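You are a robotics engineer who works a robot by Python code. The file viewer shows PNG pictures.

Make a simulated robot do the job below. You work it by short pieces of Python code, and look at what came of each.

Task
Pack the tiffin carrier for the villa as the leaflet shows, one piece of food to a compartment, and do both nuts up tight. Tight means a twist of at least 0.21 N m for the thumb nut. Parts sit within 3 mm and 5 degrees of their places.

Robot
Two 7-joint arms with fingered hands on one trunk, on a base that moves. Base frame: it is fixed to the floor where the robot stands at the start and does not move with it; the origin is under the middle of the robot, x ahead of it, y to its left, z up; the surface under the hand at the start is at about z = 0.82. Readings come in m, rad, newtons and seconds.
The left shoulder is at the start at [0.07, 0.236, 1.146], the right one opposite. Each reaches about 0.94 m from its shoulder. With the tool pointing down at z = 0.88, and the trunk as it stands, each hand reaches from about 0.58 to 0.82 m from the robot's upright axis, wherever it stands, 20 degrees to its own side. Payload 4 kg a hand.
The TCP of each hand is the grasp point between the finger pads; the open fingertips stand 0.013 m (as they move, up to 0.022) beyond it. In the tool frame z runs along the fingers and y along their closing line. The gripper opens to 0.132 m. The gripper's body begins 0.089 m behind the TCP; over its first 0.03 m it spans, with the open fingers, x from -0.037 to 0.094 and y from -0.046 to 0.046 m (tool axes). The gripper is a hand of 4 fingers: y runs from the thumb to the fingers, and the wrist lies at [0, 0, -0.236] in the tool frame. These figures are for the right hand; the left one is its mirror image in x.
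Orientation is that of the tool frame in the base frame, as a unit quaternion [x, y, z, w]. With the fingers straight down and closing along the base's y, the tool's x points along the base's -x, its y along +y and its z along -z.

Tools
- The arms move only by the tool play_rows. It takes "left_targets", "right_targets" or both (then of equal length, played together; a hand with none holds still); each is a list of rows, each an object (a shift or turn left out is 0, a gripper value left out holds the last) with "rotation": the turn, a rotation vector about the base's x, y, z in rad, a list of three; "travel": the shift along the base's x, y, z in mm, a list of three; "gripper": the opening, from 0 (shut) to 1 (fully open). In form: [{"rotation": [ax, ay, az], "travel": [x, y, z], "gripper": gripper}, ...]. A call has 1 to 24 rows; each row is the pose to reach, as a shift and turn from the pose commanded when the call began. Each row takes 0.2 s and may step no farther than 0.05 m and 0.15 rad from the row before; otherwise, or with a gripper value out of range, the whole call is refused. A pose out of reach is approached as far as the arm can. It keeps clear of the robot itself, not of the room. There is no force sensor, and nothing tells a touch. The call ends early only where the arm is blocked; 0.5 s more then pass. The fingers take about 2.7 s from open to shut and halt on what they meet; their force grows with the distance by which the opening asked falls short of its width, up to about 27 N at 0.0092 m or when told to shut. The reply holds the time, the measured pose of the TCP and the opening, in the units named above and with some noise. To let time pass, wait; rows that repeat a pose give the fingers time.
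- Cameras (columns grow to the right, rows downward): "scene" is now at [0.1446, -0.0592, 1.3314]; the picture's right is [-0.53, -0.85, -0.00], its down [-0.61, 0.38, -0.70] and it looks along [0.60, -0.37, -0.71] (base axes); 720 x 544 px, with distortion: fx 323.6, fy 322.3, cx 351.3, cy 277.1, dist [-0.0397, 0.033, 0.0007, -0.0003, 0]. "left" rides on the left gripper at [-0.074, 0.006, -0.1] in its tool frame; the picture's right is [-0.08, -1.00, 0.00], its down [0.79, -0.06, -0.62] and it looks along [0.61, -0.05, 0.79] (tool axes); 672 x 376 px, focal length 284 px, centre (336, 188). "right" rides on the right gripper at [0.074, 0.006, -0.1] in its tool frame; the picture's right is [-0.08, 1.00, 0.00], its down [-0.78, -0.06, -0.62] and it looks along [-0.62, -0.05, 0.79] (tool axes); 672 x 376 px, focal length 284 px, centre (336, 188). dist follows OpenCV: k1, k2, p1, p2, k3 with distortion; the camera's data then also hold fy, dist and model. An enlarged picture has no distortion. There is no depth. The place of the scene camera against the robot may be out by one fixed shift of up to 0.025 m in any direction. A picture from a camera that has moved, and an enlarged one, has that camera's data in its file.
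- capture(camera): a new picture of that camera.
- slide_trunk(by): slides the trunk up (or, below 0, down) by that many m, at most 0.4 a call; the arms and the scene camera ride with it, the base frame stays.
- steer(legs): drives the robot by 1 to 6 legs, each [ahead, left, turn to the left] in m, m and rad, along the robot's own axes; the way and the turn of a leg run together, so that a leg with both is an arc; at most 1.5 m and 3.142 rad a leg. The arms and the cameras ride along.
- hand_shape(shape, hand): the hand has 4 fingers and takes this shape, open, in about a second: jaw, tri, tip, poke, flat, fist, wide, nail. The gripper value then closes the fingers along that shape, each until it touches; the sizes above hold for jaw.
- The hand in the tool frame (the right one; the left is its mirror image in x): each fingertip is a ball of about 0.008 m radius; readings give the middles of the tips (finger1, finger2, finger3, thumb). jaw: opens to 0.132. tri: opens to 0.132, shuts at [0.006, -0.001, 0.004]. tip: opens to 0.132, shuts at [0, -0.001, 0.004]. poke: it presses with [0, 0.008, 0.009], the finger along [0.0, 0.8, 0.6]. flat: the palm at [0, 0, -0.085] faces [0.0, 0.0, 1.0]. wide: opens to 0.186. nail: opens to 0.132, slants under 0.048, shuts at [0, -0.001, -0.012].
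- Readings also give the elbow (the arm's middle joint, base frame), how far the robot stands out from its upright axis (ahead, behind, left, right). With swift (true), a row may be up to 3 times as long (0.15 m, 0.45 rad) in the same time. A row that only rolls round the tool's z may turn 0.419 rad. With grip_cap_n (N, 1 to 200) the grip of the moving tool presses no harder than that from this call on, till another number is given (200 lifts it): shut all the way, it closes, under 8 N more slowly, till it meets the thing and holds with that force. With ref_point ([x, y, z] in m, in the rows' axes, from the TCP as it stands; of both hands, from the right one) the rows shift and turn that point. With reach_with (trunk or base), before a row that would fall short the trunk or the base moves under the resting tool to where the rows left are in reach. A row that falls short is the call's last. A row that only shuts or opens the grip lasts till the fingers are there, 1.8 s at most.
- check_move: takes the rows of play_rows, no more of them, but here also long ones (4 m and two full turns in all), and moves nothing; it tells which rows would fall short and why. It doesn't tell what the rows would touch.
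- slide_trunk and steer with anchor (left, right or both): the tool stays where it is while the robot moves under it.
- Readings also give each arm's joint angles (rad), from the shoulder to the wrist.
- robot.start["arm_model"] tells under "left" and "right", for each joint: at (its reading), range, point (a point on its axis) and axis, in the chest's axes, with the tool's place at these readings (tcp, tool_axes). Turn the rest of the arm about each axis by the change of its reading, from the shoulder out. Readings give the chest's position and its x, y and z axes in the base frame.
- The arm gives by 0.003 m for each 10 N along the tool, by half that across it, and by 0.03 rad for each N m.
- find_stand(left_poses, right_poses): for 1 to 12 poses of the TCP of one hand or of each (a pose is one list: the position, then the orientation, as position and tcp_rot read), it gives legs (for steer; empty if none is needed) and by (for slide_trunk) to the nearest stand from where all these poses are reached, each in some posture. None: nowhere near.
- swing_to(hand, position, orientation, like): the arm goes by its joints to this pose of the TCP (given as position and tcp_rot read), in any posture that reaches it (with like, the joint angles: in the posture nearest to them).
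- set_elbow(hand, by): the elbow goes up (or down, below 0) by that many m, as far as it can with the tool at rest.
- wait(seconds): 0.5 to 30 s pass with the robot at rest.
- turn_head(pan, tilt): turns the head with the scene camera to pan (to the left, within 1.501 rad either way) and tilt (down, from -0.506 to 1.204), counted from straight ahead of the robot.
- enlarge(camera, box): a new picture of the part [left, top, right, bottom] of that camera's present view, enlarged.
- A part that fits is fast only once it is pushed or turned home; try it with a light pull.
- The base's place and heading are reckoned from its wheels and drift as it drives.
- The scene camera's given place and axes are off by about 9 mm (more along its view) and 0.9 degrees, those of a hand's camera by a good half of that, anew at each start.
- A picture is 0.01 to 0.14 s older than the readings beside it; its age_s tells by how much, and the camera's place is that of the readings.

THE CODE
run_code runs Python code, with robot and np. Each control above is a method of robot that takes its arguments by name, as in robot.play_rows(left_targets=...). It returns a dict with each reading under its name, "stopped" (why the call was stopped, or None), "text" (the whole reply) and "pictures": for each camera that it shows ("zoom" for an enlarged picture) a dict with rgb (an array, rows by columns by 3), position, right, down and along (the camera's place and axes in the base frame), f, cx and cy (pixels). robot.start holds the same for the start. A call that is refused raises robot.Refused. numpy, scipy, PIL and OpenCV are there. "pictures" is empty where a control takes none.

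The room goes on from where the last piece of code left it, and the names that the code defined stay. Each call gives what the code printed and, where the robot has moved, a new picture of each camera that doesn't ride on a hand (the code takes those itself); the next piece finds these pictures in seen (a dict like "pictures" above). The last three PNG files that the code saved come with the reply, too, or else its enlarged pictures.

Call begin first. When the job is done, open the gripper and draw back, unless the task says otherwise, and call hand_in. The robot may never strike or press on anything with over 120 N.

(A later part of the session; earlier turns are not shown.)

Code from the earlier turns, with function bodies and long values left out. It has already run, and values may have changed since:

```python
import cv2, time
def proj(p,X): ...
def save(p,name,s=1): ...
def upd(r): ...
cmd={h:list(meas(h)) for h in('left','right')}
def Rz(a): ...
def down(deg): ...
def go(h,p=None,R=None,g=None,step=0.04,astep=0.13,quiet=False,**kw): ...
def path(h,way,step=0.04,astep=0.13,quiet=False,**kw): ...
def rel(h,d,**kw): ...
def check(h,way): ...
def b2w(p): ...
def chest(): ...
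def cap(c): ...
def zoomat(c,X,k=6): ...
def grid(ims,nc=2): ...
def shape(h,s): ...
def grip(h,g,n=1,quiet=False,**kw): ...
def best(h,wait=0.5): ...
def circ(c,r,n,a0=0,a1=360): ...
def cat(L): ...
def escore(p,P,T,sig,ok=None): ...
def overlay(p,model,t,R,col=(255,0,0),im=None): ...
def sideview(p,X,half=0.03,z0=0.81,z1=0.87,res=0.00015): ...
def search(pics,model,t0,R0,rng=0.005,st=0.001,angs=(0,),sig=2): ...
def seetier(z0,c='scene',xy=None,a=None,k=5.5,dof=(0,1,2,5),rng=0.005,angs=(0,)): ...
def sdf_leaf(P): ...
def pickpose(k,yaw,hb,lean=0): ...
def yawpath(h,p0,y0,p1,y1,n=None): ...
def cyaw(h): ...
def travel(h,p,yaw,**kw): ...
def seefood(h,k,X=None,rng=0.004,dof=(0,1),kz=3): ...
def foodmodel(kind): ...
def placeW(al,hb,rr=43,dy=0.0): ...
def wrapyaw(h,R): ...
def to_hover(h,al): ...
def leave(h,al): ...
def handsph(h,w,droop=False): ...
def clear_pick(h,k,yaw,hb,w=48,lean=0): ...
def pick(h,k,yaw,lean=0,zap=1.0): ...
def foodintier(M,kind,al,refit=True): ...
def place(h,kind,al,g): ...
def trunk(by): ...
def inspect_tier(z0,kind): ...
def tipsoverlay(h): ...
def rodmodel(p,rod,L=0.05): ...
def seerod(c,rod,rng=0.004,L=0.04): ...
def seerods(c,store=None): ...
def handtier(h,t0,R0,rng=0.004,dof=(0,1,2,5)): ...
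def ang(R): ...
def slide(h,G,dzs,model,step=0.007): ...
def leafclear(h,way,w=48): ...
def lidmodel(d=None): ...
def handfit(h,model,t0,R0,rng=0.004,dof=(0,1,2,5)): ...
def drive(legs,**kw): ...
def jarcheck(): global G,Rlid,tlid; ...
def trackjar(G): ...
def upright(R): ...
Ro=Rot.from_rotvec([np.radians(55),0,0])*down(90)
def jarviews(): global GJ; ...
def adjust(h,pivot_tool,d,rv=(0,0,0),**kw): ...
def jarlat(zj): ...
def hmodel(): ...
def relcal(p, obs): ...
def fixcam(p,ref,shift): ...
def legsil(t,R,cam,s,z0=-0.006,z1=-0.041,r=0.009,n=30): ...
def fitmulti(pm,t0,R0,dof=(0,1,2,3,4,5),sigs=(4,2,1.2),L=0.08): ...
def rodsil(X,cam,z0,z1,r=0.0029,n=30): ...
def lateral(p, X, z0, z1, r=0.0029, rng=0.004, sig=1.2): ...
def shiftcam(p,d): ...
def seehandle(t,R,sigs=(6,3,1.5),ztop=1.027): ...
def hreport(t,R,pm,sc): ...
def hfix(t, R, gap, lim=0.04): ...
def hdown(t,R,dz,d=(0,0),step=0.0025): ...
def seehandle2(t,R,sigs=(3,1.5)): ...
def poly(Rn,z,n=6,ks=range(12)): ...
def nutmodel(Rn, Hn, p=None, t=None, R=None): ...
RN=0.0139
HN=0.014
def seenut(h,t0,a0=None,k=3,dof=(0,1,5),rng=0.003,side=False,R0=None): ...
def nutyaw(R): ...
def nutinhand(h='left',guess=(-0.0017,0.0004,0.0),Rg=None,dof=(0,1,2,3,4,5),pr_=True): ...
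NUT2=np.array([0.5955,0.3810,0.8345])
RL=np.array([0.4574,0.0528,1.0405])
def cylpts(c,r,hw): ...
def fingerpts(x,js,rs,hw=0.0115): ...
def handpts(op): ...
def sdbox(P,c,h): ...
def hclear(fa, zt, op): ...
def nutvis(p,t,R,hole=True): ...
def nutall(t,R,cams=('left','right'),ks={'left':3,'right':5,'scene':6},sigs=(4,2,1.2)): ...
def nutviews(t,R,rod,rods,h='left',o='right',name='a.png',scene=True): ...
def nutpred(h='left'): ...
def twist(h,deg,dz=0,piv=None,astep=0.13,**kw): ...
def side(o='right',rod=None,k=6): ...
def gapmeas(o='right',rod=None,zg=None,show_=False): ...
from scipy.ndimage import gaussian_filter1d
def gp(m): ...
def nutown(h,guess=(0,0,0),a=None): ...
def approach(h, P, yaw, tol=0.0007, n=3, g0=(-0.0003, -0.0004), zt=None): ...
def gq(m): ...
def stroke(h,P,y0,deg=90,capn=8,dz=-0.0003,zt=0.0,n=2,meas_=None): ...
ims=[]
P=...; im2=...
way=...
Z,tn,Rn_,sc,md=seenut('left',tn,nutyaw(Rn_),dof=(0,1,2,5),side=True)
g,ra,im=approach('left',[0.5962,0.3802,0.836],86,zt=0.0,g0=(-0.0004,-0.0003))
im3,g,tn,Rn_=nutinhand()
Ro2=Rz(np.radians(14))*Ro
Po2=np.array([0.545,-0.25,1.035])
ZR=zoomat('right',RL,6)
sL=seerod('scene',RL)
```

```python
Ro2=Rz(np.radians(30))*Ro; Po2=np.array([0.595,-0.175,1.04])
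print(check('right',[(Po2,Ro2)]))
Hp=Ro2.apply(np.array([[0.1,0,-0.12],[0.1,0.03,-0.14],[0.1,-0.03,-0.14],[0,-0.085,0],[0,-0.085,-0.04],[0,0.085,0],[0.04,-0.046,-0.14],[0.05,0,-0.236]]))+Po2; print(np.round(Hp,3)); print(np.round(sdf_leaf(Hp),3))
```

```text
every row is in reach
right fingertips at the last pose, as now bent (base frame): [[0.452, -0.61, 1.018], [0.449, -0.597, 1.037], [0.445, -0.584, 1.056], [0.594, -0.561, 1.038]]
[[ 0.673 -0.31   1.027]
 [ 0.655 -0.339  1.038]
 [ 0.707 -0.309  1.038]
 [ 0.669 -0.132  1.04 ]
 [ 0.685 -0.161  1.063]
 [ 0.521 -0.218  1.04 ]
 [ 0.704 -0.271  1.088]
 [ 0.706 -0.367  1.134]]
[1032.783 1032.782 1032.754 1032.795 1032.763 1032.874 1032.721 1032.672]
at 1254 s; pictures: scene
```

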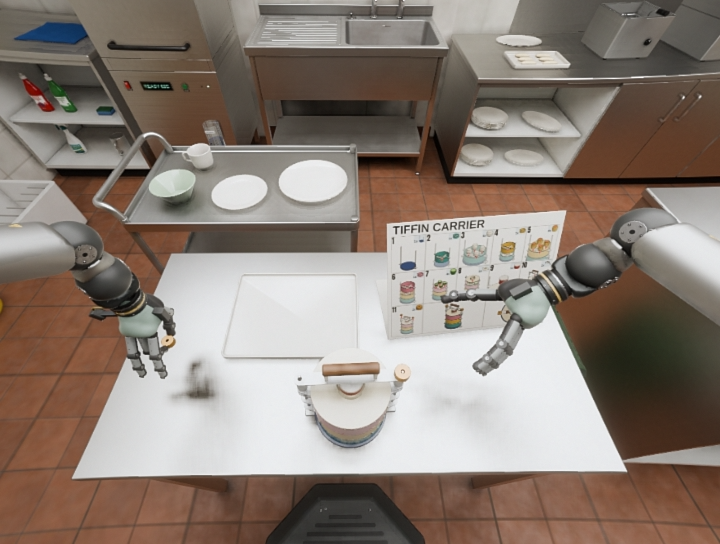

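```python
Po2=np.array([0.58,-0.165,1.04]); Hp=Ro2.apply(np.array([[0.1,0,-0.12],[0.1,0.03,-0.14],[0.1,-0.03,-0.14],[0,-0.085,0],[0,-0.085,-0.04],[0,0.085,0],[0.04,-0.046,-0.14],[0.05,0,-0.236]]))+Po2
cl=sdf_leaf(Hp*1000); print(np.round(cl),leafclear('right',[(Po2,Ro2)],90))
if cl.min()>35:
    go('right',Po2,Ro2,g=0.7,quiet=True); upd(robot.wait(seconds=0.6))
    ZR=zoomat('right',RL,6); print(ZR['position']); save(sideview(ZR,RL,0.03,1.01,1.07,0.0001),'a.png'); save(cap('right'),'b.png')
```

```text
[ 91. 115.  67.  85.  85. 219.  91. 121.] 86.07777247656814
[ 0.6328 -0.2687  1.0372]
at 1256 s; pictures: scene, a.png, b.png
```

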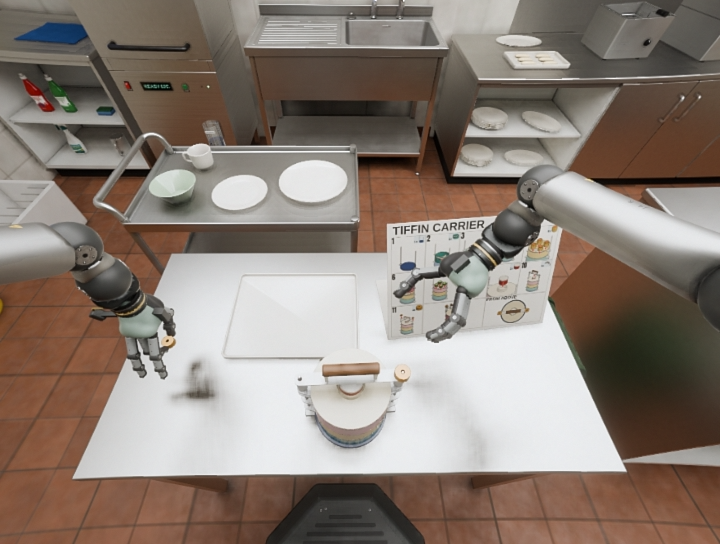

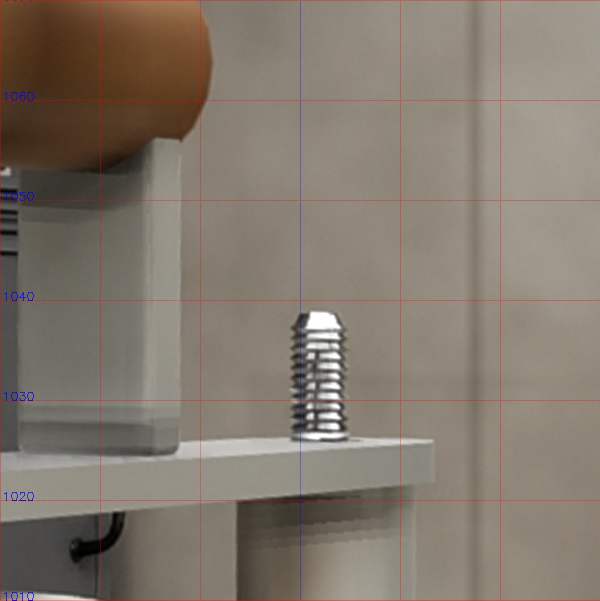

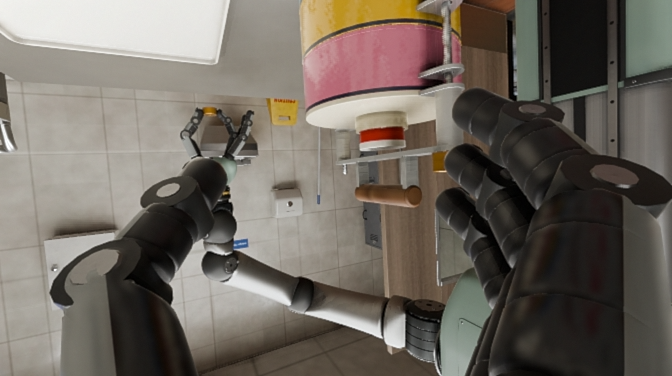

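```python
RLs=sL[0].copy()
way=[([0.58,0.33,1.10],down(95)),([RL[0],RL[1],1.12],down(135)),([RL[0],RL[1],1.072],down(135))]
print(check('left',way),check('left',way+[([RL[0],RL[1],1.04],down(45))])); path('left',way,step=0.03,quiet=True); upd(robot.wait(seconds=0.6))
im,g,tn,Rn_=nutinhand(); GN=(g.copy(),best('left',0)[1].inv()*Rn_)
ZR=zoomat('right',RL+[0,0,0.012],5); S=zoomat('scene',RL+[0,0,0.015],6)
save(grid([sideview(ZR,RL,0.03,1.02,1.08,0.0001),S]),'a.png'); save(im,'b.png')
```

```text
every row is in reach
left fingertips at the last pose, as now bent (base frame): [[0.369, -0.343, 1.068], [0.431, -0.334, 1.066], [0.391, -0.383, 1.067], [0.465, -0.315, 1.067]] every row is in reach
left fingertips at the last pose, as now bent (base frame): [[0.429, -0.246, 1.036], [0.438, -0.308, 1.034], [0.389, -0.268, 1.035], [0.458, -0.342, 1.035]]
nut [ 457.3   52.7 1071. ] in tool [ 0.   0.7 -0.9] axis [-1.3 -0.8] rel ang -3.7 sc 454
at 1261 s; pictures: scene, a.png, b.png
```

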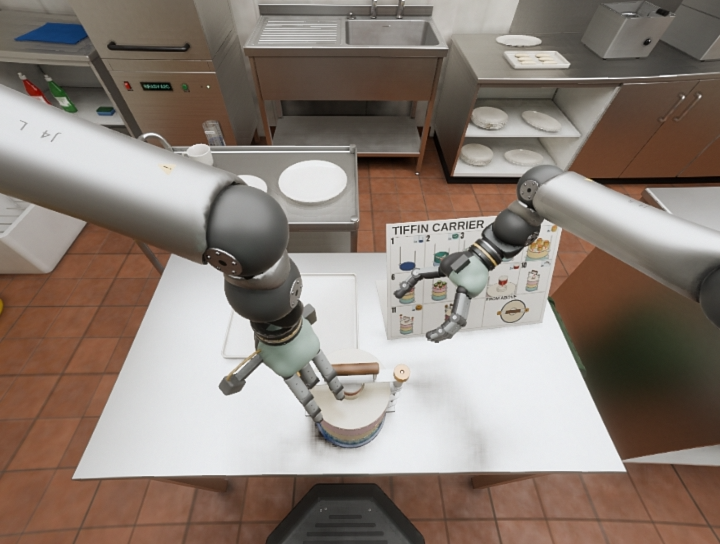

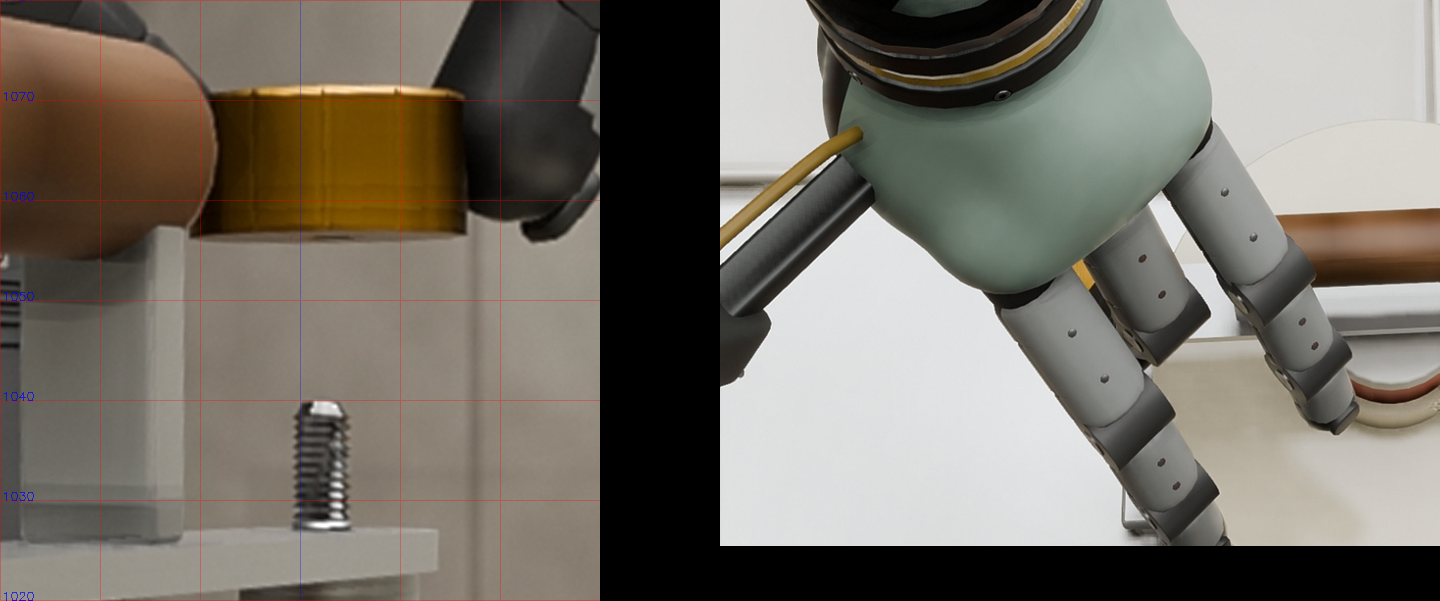

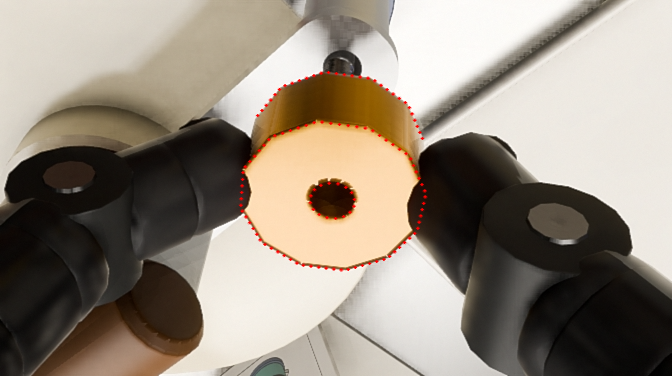

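```python
go('left',[RL[0],RL[1],1.072],down(92),quiet=True); go('left',[RL[0],RL[1],1.072],down(48),quiet=True); upd(robot.wait(seconds=0.6))
im,g,tn,Rn_=nutinhand(); GN=(g.copy(),best('left',0)[1].inv()*Rn_)
ZR=zoomat('right',RL+[0,0,0.012],5); S=zoomat('scene',RL+[0,0,0.015],6)
save(grid([sideview(ZR,RL,0.03,1.02,1.08,0.0001),S]),'a.png'); save(im,'b.png')
```

```text
nut [ 454.7   51.3 1070.4] in tool [1.1 0.7 1.2] axis [-1.6 -1.1] rel ang -3.0 sc 406
at 1264 s; pictures: scene, a.png, b.png
```

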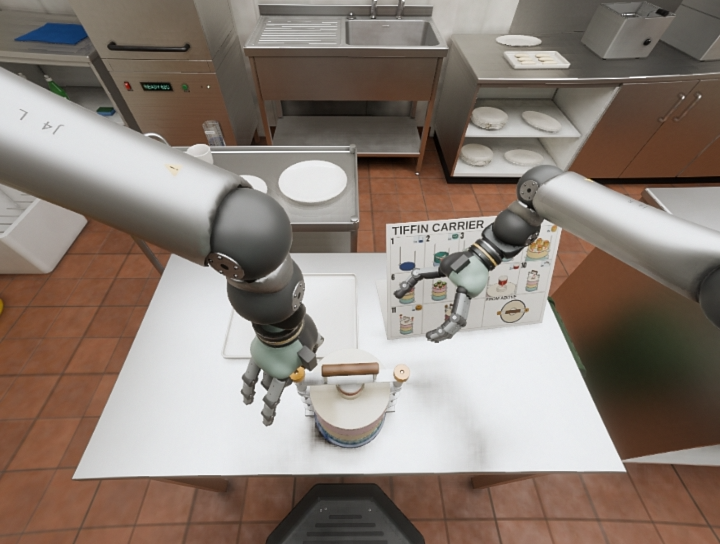

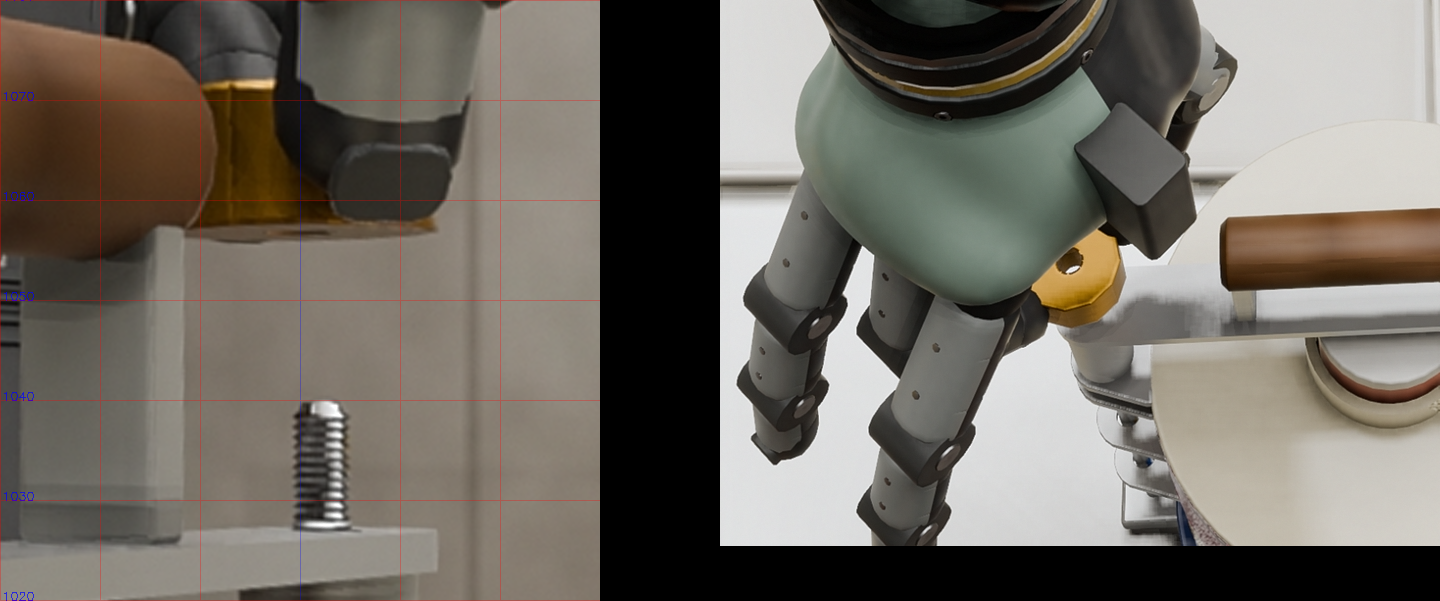

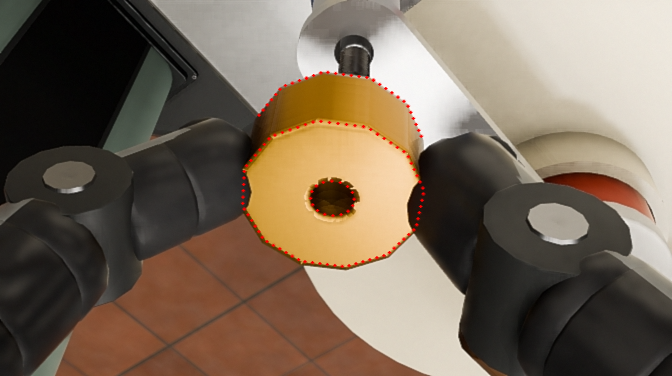

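```python
def nutviewL(t,R,rodlat=0.0021,tipz=1.0399):
    ZR=zoomat('right',t-[0,0,0.012],6); d=RL[:2]-ZR['position'][:2]; d/=np.linalg.norm(d); e=np.array([d[1],-d[0],0])
    md=cat(poly(RN,-HN,8)+[circ([0,0,-HN],0.0035,12)]+poly(RN,0,3,[k for k in range(12)]))
    res=[]
    for a in np.arange(-0.005,0.005,0.0001):
        for dz in np.arange(-0.003,0.003,0.0001):
            P=R.apply(md[0])+t+a*e+[0,0,dz]; res.append((escore(ZR,P,R.apply(md[1]),1.2,np.ones(len(P),bool)),a,dz))
    sc,a,dz=max(res); t1=t+a*e+[0,0,dz]
    S=zoomat('scene',t-[0,0,0.01],6); ms=nutmodel(RN,0); tz=t1+[0,0,RLs[2]-tipz]; t3,R3=search([S],ms,tz,R,0.004,0.0005,sig=2); t3,R3,sc3=fitmulti([(S,ms)],t3,R3,dof=(0,1,5),sigs=(2,1.2),L=0.014)
    print('obs lat %.1f  bottom-tip %.1f sc %.0f | scene'%(((t1-RL)@e-rodlat)*1000,(t1[2]-HN-tipz)*1000,sc),np.round((t3-RLs)[:2]*1000,1),'lat %.1f sc %.0f'%((t3-RLs)@e*1000,sc3))
    save(grid([sideview(ZR,RL,0.028,1.022,1.022+0.0376,0.0001),zoomat('left',t,3),overlay(ZR,md,t1,R)[::-1,::-1],cv2.resize(overlay(S,ms,t3,R3)[178:366,192:528],None,fx=2,fy=2,interpolation=cv2.INTER_CUBIC)]),'a.png')
    return t1,(t3-RLs)[:2],(t1-RL)@e-rodlat,e
t,R=nutpred(); t[2]=1.0707; t1,ds,lat,e=nutviewL(t,R)
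d=-np.r_[ds,0]; d+= e*(-(lat)-d@e)*0.5
rel('left',d+[0,0,-0.0125],step=0.005,quiet=True); upd(robot.wait(seconds=0.6))
t,R=nutpred(); t[2]=t1[2]-0.0125; t1,ds,lat,e=nutviewL(t,R)
```

```text
obs lat -2.2  bottom-tip 16.9 sc 235 | scene [-2.2 -0. ] lat -1.9 sc 151
obs lat 0.1  bottom-tip 4.1 sc 331 | scene [1.1 0.4] lat 1.1 sc 149
at 1266 s; pictures: scene, a.png
```

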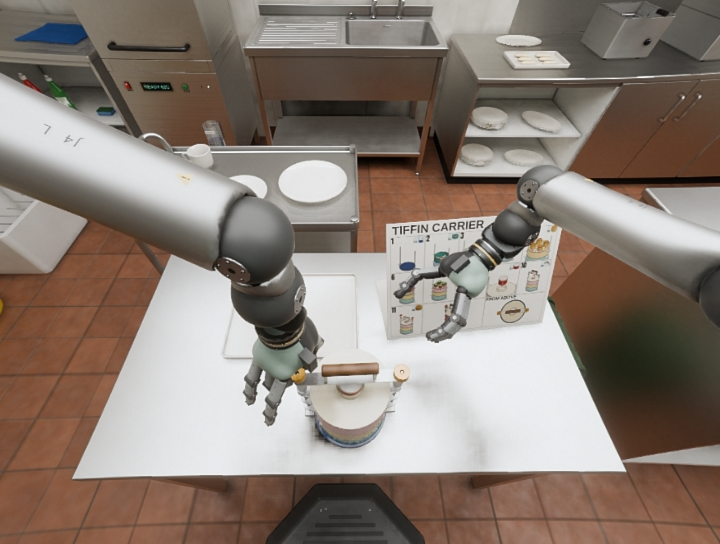

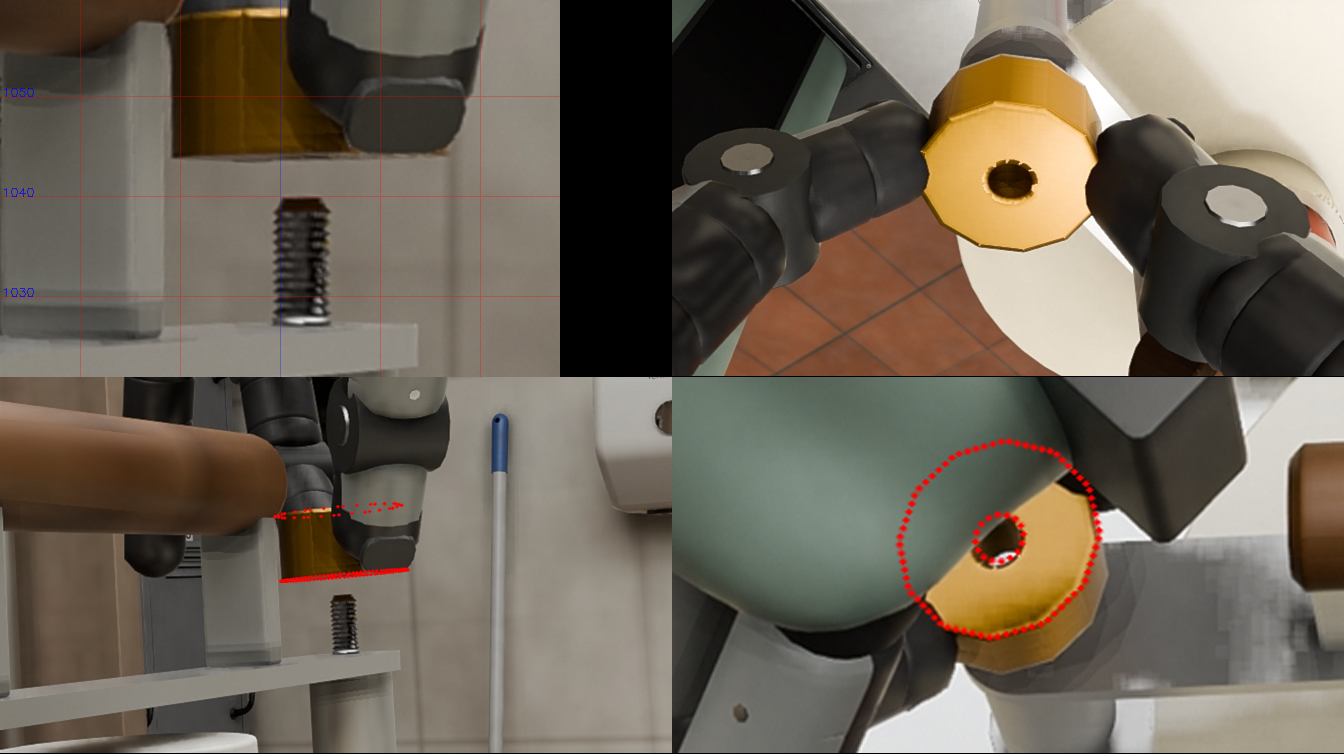

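```python
rel('left',[-0.0009,-0.0003,-0.0028],step=0.002,quiet=True); upd(robot.wait(seconds=0.6))
t,R=nutpred(); t[2]=t1[2]-0.0028; t1,ds,lat,e=nutviewL(t,R)
```

```text
obs lat -0.9  bottom-tip 1.2 sc 336 | scene [-0.6  0.6] lat -0.2 sc 150
at 1267 s; pictures: scene, a.png
```

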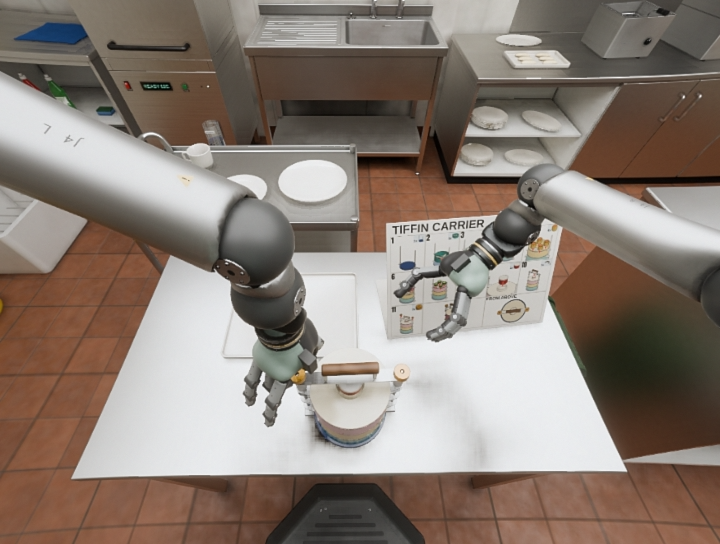

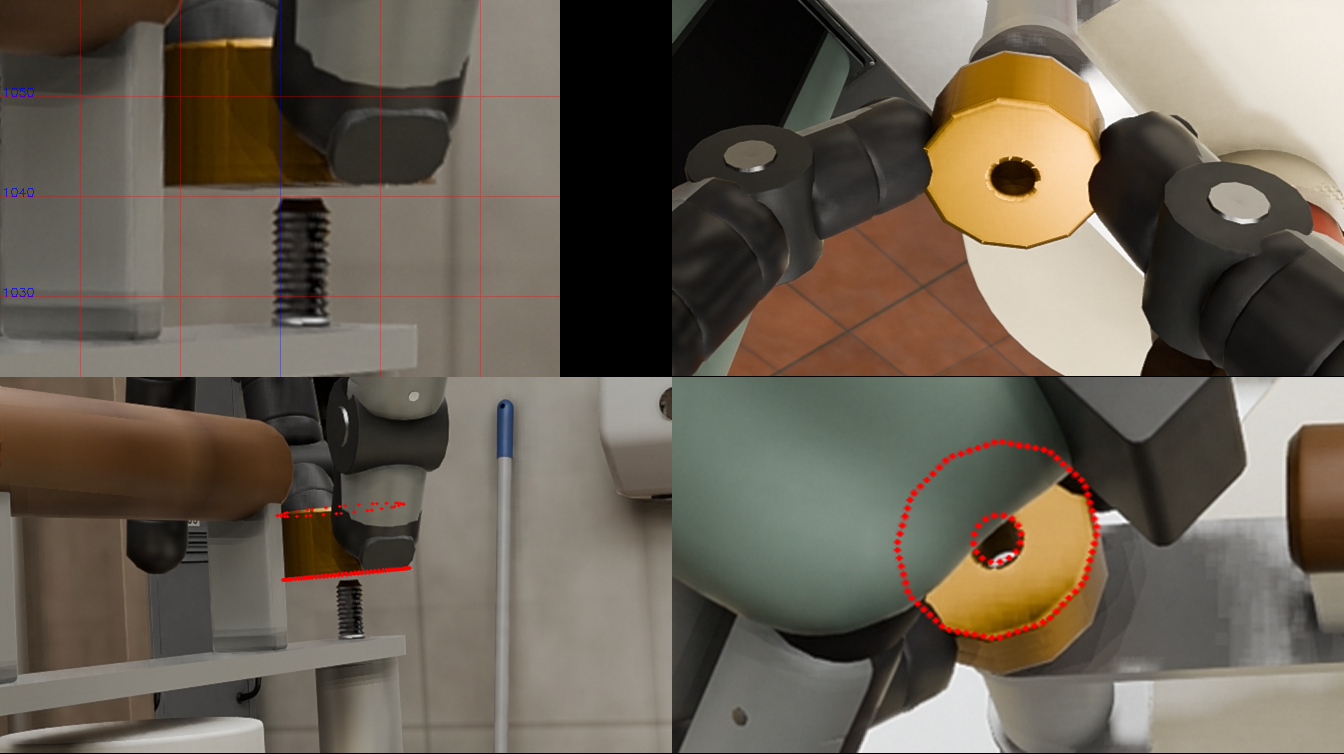

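```python
def sideL(): return sideview(zoomat('right',RL+[0,0,-0.002],6),RL+[0.0018,0.001,0],0.022,1.02,1.058,0.0001)
def nutbot(rod=None,a0=-0.009,a1=-0.005):
    rod=RL+[0.0018,0.001,0]; Z=zoomat('right',rod+[0,0,-0.002],6); d=rod[:2]-Z['position'][:2]; d/=np.linalg.norm(d); e=np.array([d[1],-d[0],0]); d=np.r_[d,0]
    def strip(off,a0,a1,z0,z1,res=0.00005):
        a=np.arange(a0,a1,res*2); b=np.arange(z0,z1,res); Aa,Bz=np.meshgrid(a,b)
        P=np.array([rod[0],rod[1],0])-d*off+Aa.reshape(-1,1)*e+Bz.reshape(-1,1)*[0,0,1]; uv=proj(Z,P)-0.5
        return a,b,cv2.remap(Z['rgb'],uv[:,0].reshape(Aa.shape).astype(np.float32),uv[:,1].reshape(Aa.shape).astype(np.float32),cv2.INTER_CUBIC).astype(float)
    a,b,im=strip(0.011,a0,a1,1.022,1.062); br=((im[...,0]-im[...,2])/(im.sum(2)+30)).mean(1); m=br>0.2
    idx=np.flatnonzero(np.diff(np.r_[0,m,0])); runs=idx.reshape(-1,2); r=runs[np.argmax(runs[:,1]-runs[:,0])] if len(runs) else (0,1)
    a,b2,im=strip(0.008,0.003,0.006,1.0195,1.025); pr_=gaussian_filter1d(im.mean((1,2)),3,order=1); zp=b2[np.argmax(np.abs(pr_[5:-5]))+5]+0.004
    print('nut bottom %.2f top %.2f plate %.2f hand z %.1f cmd %.1f'%(b[r[0]]*1000,b[r[1]-1]*1000,zp*1000,best('left',0)[0][2]*1000,cmd['left'][0][2]*1000))
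    return b[r[0]],b[r[1]-1],zp
zb,zt,zp=nutbot(); off0=zb-cmd['left'][0][2]; ims=[]
for i,dz in enumerate((0.003,0.0025,0.0025,0.002,0.0015,0.001)):
    rel('left',[0.0003*(i==0),-0.0003*(i==0),-dz],step=0.001,quiet=True); upd(robot.wait(seconds=0.5)); zb,zt,zp=nutbot(); ims.append(sideL())
    if zb-cmd['left'][0][2]-off0>0.0016: break
im,g,tn,Rn_=nutinhand(); save(grid(ims,3),'a.png'); save(im,'b.png')
```

```text
nut bottom 1041.15 top 1055.15 plate 1026.55 hand z 1054.4 cmd 1056.7
nut bottom 1038.70 top 1052.80 plate 1026.60 hand z 1053.1 cmd 1053.7
nut bottom 1036.40 top 1050.45 plate 1026.55 hand z 1050.2 cmd 1051.2
nut bottom 1034.00 top 1048.00 plate 1026.55 hand z 1048.2 cmd 1048.7
nut bottom 1030.95 top 1044.95 plate 1026.65 hand z 1044.7 cmd 1046.7
nut bottom 1030.95 top 1044.95 plate 1026.65 hand z 1044.2 cmd 1045.2
nut bottom 1030.80 top 1044.80 plate 1026.55 hand z 1044.0 cmd 1044.2
nut [ 458.6   51.2 1044.8] in tool [ 0.2  0.4 -1.1] axis [ 0.1 -0.2] rel ang -3.6 sc 388
at 1275 s; pictures: scene, a.png, b.png
```

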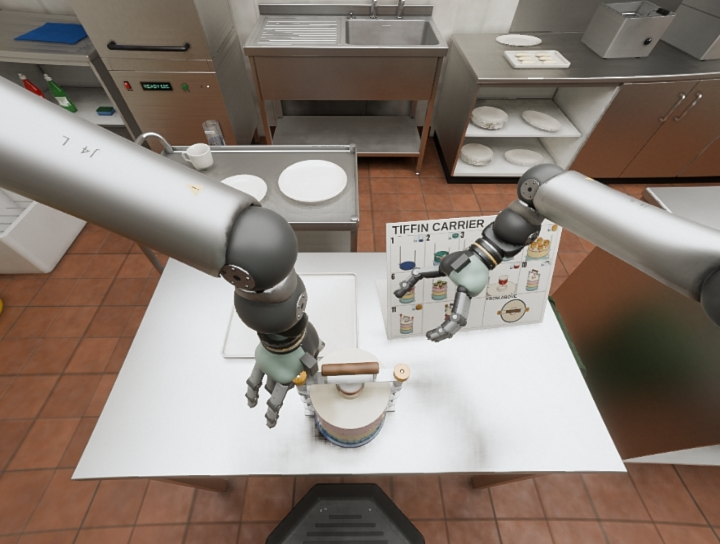

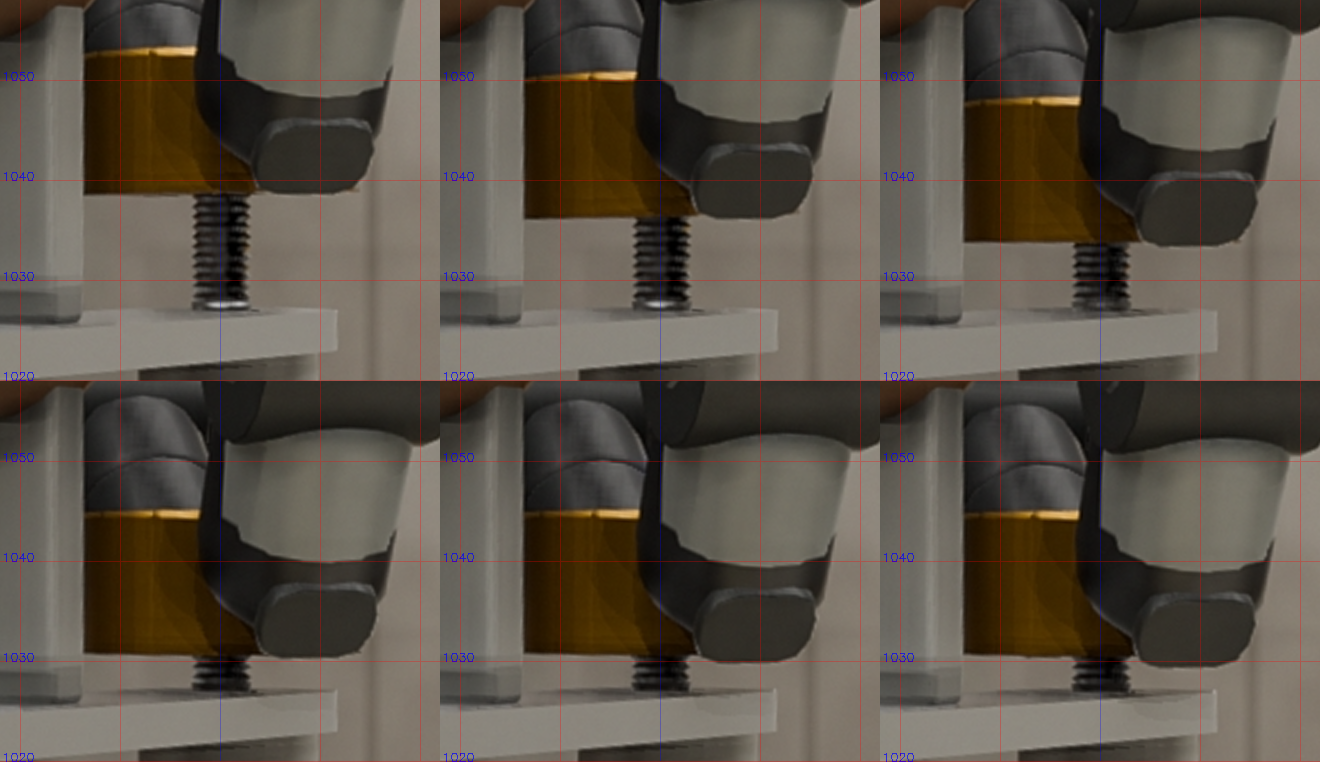

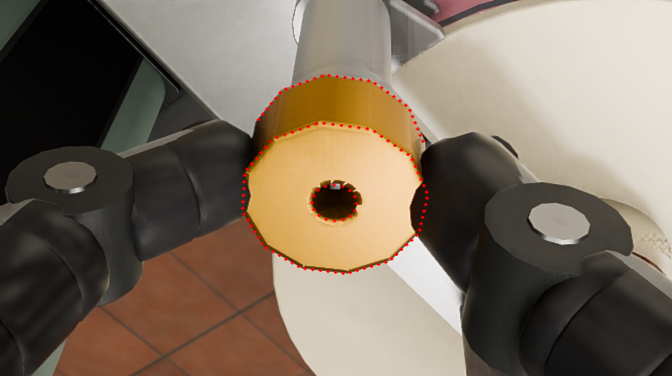

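```python
rel('left',[0,0,0.0012],quiet=True)
P=np.array([0.4580,0.0520,1.0455]); ims=[]
for k in range(6):
    P,im,im2=stroke('left',P,135,zt=0.0,dz=-0.00025); zb,zt,zp=nutbot(); ims.append(sideL())
    if k==1 and zb>1.0307: print('not advancing'); break
save(grid(ims[-6:],3),'a.png'); save(grid([im,im2]),'b.png')
```

```text
at yaw 135 nut in tool [ 0.2 -0.1 -0.3] rel ang 0.3 sc 484 it 1 cmd [ 459.2   51.8 1046.3]
  after: in tool [ 0.5  0.5 -0.5] slip -0.4 nut bottom 1030.65 top 1044.70 plate 1026.60 hand z 1043.9 cmd 1046.0
  at yaw 135 nut in tool [ 0.   0.2 -0.9] rel ang 0.2 sc 482 it 0 cmd [ 459.2   51.8 1046. ]
  after: in tool [ 0.2 -0.  -0.9] slip 0.3 nut bottom 1030.45 top 1044.45 plate 1026.65 hand z 1044.1 cmd 1045.8
  at yaw 135 nut in tool [-0.   0.1  0.2] rel ang -0.5 sc 481 it 0 cmd [ 459.2   51.8 1045.8]
  after: in tool [0.1 0.2 0.1] slip -0.1 nut bottom 1030.20 top 1044.20 plate 1026.65 hand z 1044.4 cmd 1045.5
  at yaw 135 nut in tool [-0.3  0.2 -0.9] rel ang -0.5 sc 487 it 0 cmd [ 459.2   51.8 1045.5]
  after: in tool [ 0.1  0.4 -0.7] slip 0.7 nut bottom 1030.00 top 1044.00 plate 1026.65 hand z 1042.8 cmd 1045.3
  at yaw 135 nut in tool [-0.1 -0.3  0.1] rel ang -0.2 sc 497 it 1 cmd [ 458.6   51.8 1046.1]
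  after: in tool [0.2 0.1 0.3] slip -0.3 nut bottom 1029.70 top 1043.65 plate 1026.60 hand z 1043.7 cmd 1045.9
  at yaw 135 nut in tool [-0.2 -0.7 -0.5] rel ang -0.6 sc 494 it 0 cmd [ 458.6   51.8 1045.9]
  after: in tool [ 0.1 -1.2 -0.3] slip 0.8 nut bottom 1029.40 top 1043.40 plate 1026.55 hand z 1043.6 cmd 1045.6
at 1340 s; pictures: scene, a.png, b.png
```

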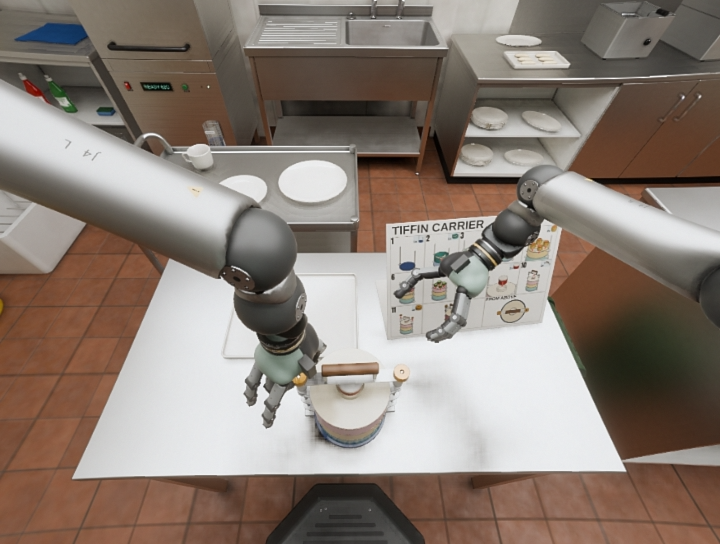

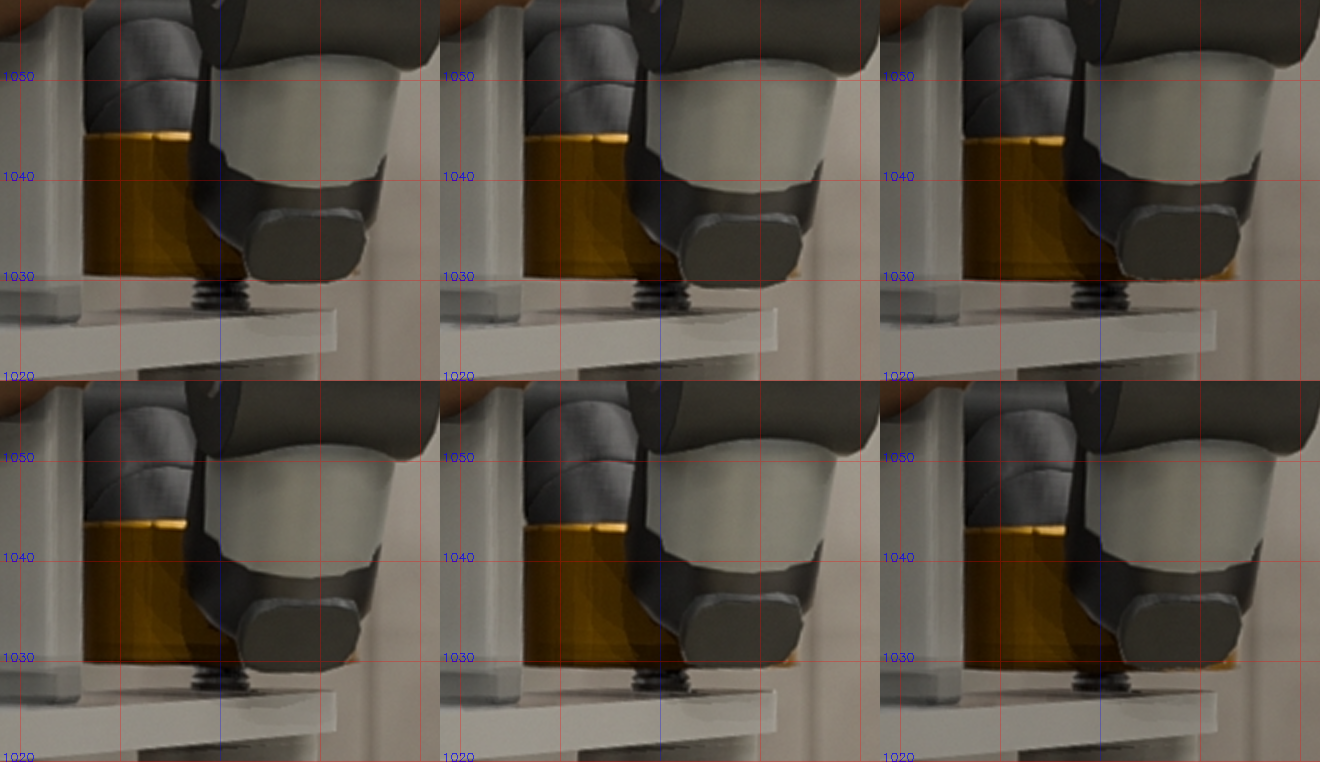

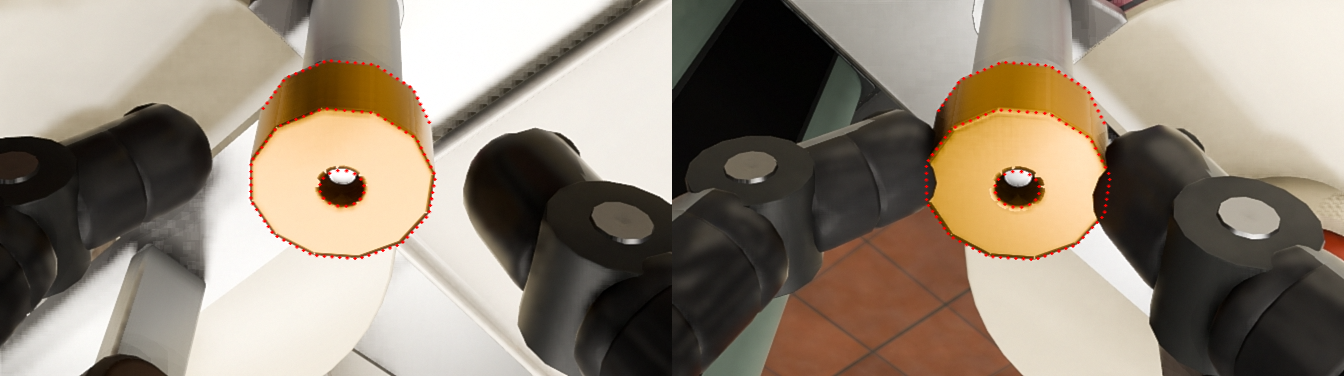

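```python
ims=[]
for k in range(7):
    P,im,im2=stroke('left',P,135,zt=0.0003,dz=-0.00025); zb,zt,zp=nutbot(); ims.append(sideL())
    if zb-zp<0.0009: break
save(grid(ims[-6:],3),'a.png'); save(grid([im,im2]),'b.png')
```

```text
at yaw 135 nut in tool [-0.1 -0.4  0.2] rel ang -0.2 sc 506 it 0 cmd [ 458.6   51.8 1045.6]
  after: in tool [ 0.1 -0.8  0.5] slip -0.1 nut bottom 1029.25 top 1043.25 plate 1026.65 hand z 1045.1 cmd 1045.4
  at yaw 135 nut in tool [ 0.5 -0.7  0.2] rel ang -0.3 sc 489 it 0 cmd [ 458.6   51.8 1045.4]
  after: in tool [ 0.6 -0.3  0.5] slip 0.4 nut bottom 1028.95 top 1043.00 plate 1026.65 hand z 1043.2 cmd 1045.1
  at yaw 135 nut in tool [-0.5 -0.2  0.3] rel ang 0.6 sc 477 it 1 cmd [ 459.5   52.1 1045.5]
  after: in tool [ 0.1 -1.2  0.5] slip -0.7 nut bottom 1028.35 top 1042.35 plate 1026.40 hand z 1043.6 cmd 1045.2
  at yaw 135 nut in tool [-0.3 -0.7  0.1] rel ang 0.2 sc 495 it 1 cmd [ 458.4   51.1 1044.6]
  after: in tool [-0.1 -0.8  0.1] slip -0.7 nut bottom 1028.05 top 1042.15 plate 1026.40 hand z 1042.5 cmd 1044.4
  at yaw 135 nut in tool [-0.  -0.3 -0.1] rel ang -0.3 sc 505 it 0 cmd [ 458.4   51.1 1044.4]
  after: in tool [ 0.4 -0.1  0.1] slip -0.2 nut bottom 1027.85 top 1041.90 plate 1026.40 hand z 1042.8 cmd 1044.1
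  at yaw 135 nut in tool [-0.4 -0.4 -0.2] rel ang -0.5 sc 477 it 0 cmd [ 458.4   51.1 1044.1]
  after: in tool [-0.1 -0.7 -0.1] slip 0.1 nut bottom 1027.55 top 1041.65 plate 1026.45 hand z 1042.7 cmd 1043.9
  at yaw 135 nut in tool [ 0.  -0.5  0.2] rel ang -0.8 sc 503 it 0 cmd [ 458.4   51.1 1043.9]
  after: in tool [ 0.5 -0.3  0.2] slip 0.4 nut bottom 1027.25 top 1041.40 plate 1026.45 hand z 1041.7 cmd 1043.6
at 1417 s; pictures: scene, a.png, b.png
```

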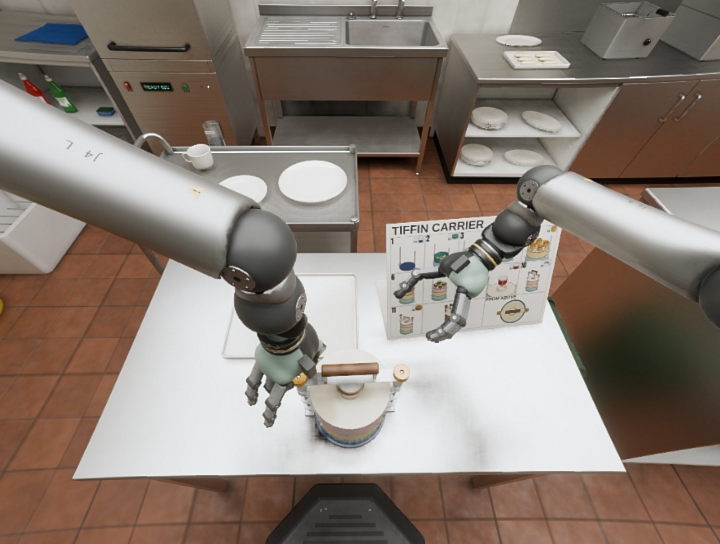

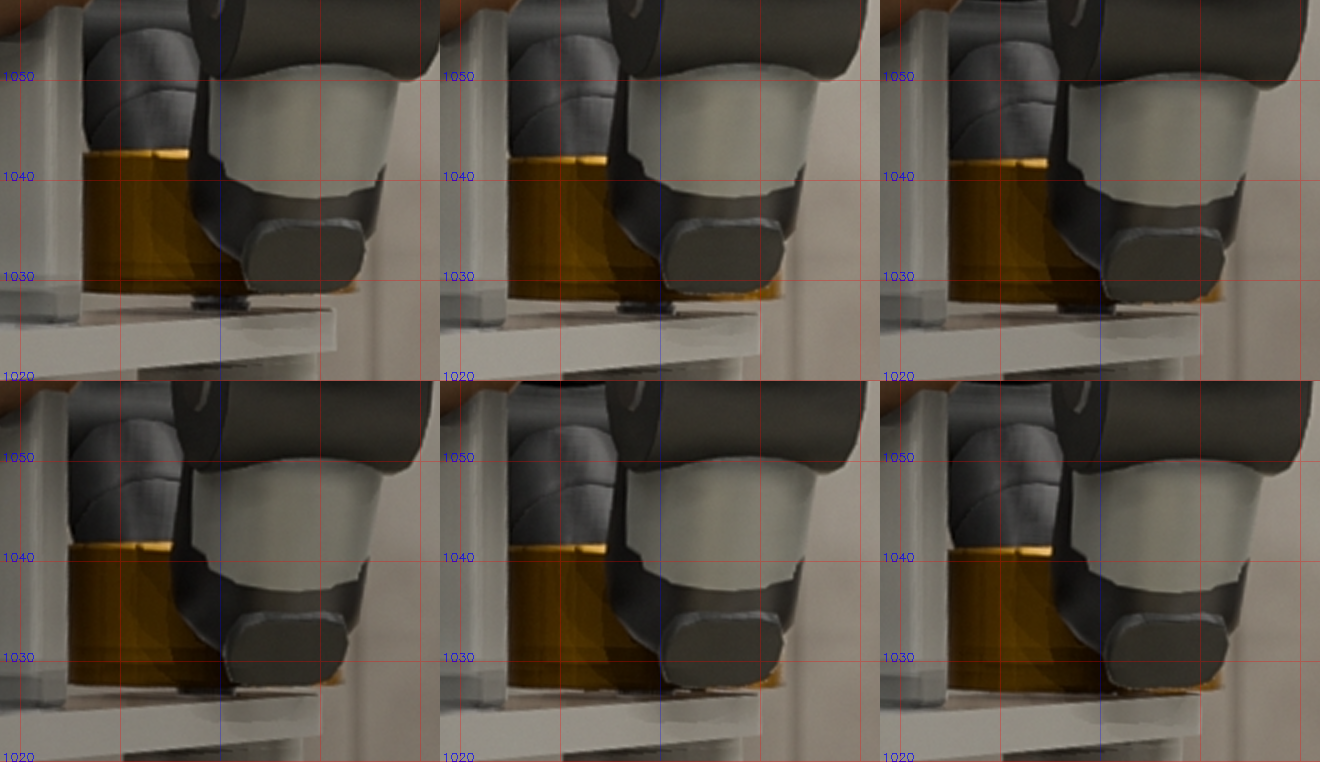

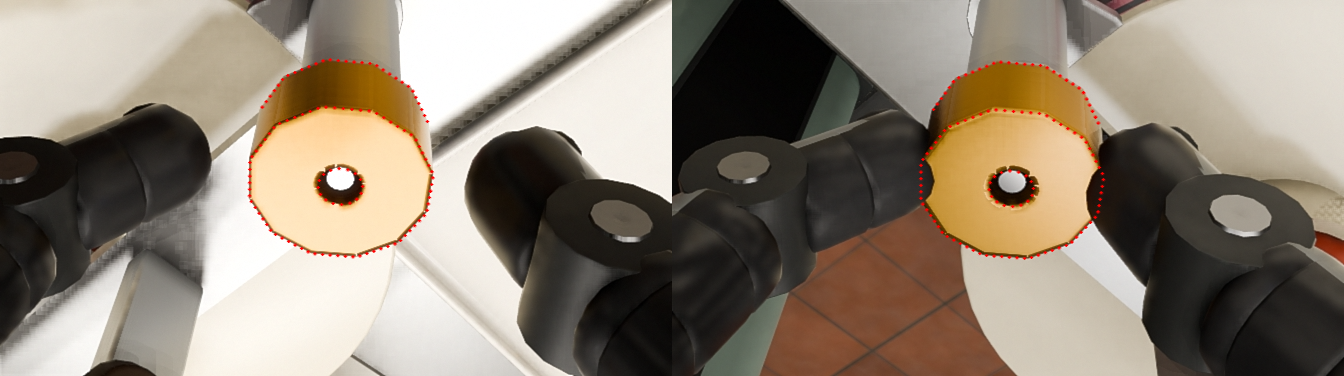

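```python
grip('left',0.29,1,quiet=True); twist('left',45,piv=np.zeros(3))
way=[([0.55,-0.24,1.08],Rz(np.radians(15))*Ro),([0.50,-0.28,1.12],down(92))]
print(check('right',way)); path('right',way,quiet=True)
shape('right','tip'); grip('right',0.31,2,grip_cap_n=8)
way=[([0.464,-0.16,1.11],down(103)),([0.464,-0.1235,1.085],down(103))]
print(check('right',way+[([0.464,-0.1235,1.043],down(135)),([0.464,-0.1235,1.043],down(60))])); path('right',way,step=0.025,quiet=True); upd(robot.wait(seconds=0.6))
Z,tn,Rn_,sc,md=seenut('right',[0.464,-0.1235,1.0415],None,dof=(0,1,2,5),rng=0.005,side=True); print(tn,nutyaw(Rn_),sc)
save(overlay(Z,md,tn,Rn_),'a.png'); save(cap('right'),'b.png',1.5)
```

```text
every row is in reach
right fingertips at the last pose, as now bent (base frame): [[0.344, -0.668, 1.115], [0.349, -0.646, 1.114], [0.355, -0.623, 1.115], [0.456, -0.671, 1.116]]
right tip 0.1299 [[0.023, 0.0995, -0.0095], [-0.0002, 0.0732, 0.0043], [-0.0227, 0.0999, -0.0105], [0.0005, -0.0719, 0.0047]]
right g 0.31 w 0.0397 [[0.023, 0.1033, -0.0129], [0.0002, 0.0281, 0.0052], [-0.0227, 0.1011, -0.0116], [-0.0002, -0.0306, 0.0038]]
every row is in reach
right fingertips at the last pose, as now bent (base frame): [[0.32, -0.441, 1.056], [0.389, -0.478, 1.038], [0.354, -0.41, 1.054], [0.43, -0.519, 1.039]]
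[ 0.464  -0.1231  1.0426] -15.595840669890922 439.808824034277
at 1431 s; pictures: scene, a.png, b.png
```

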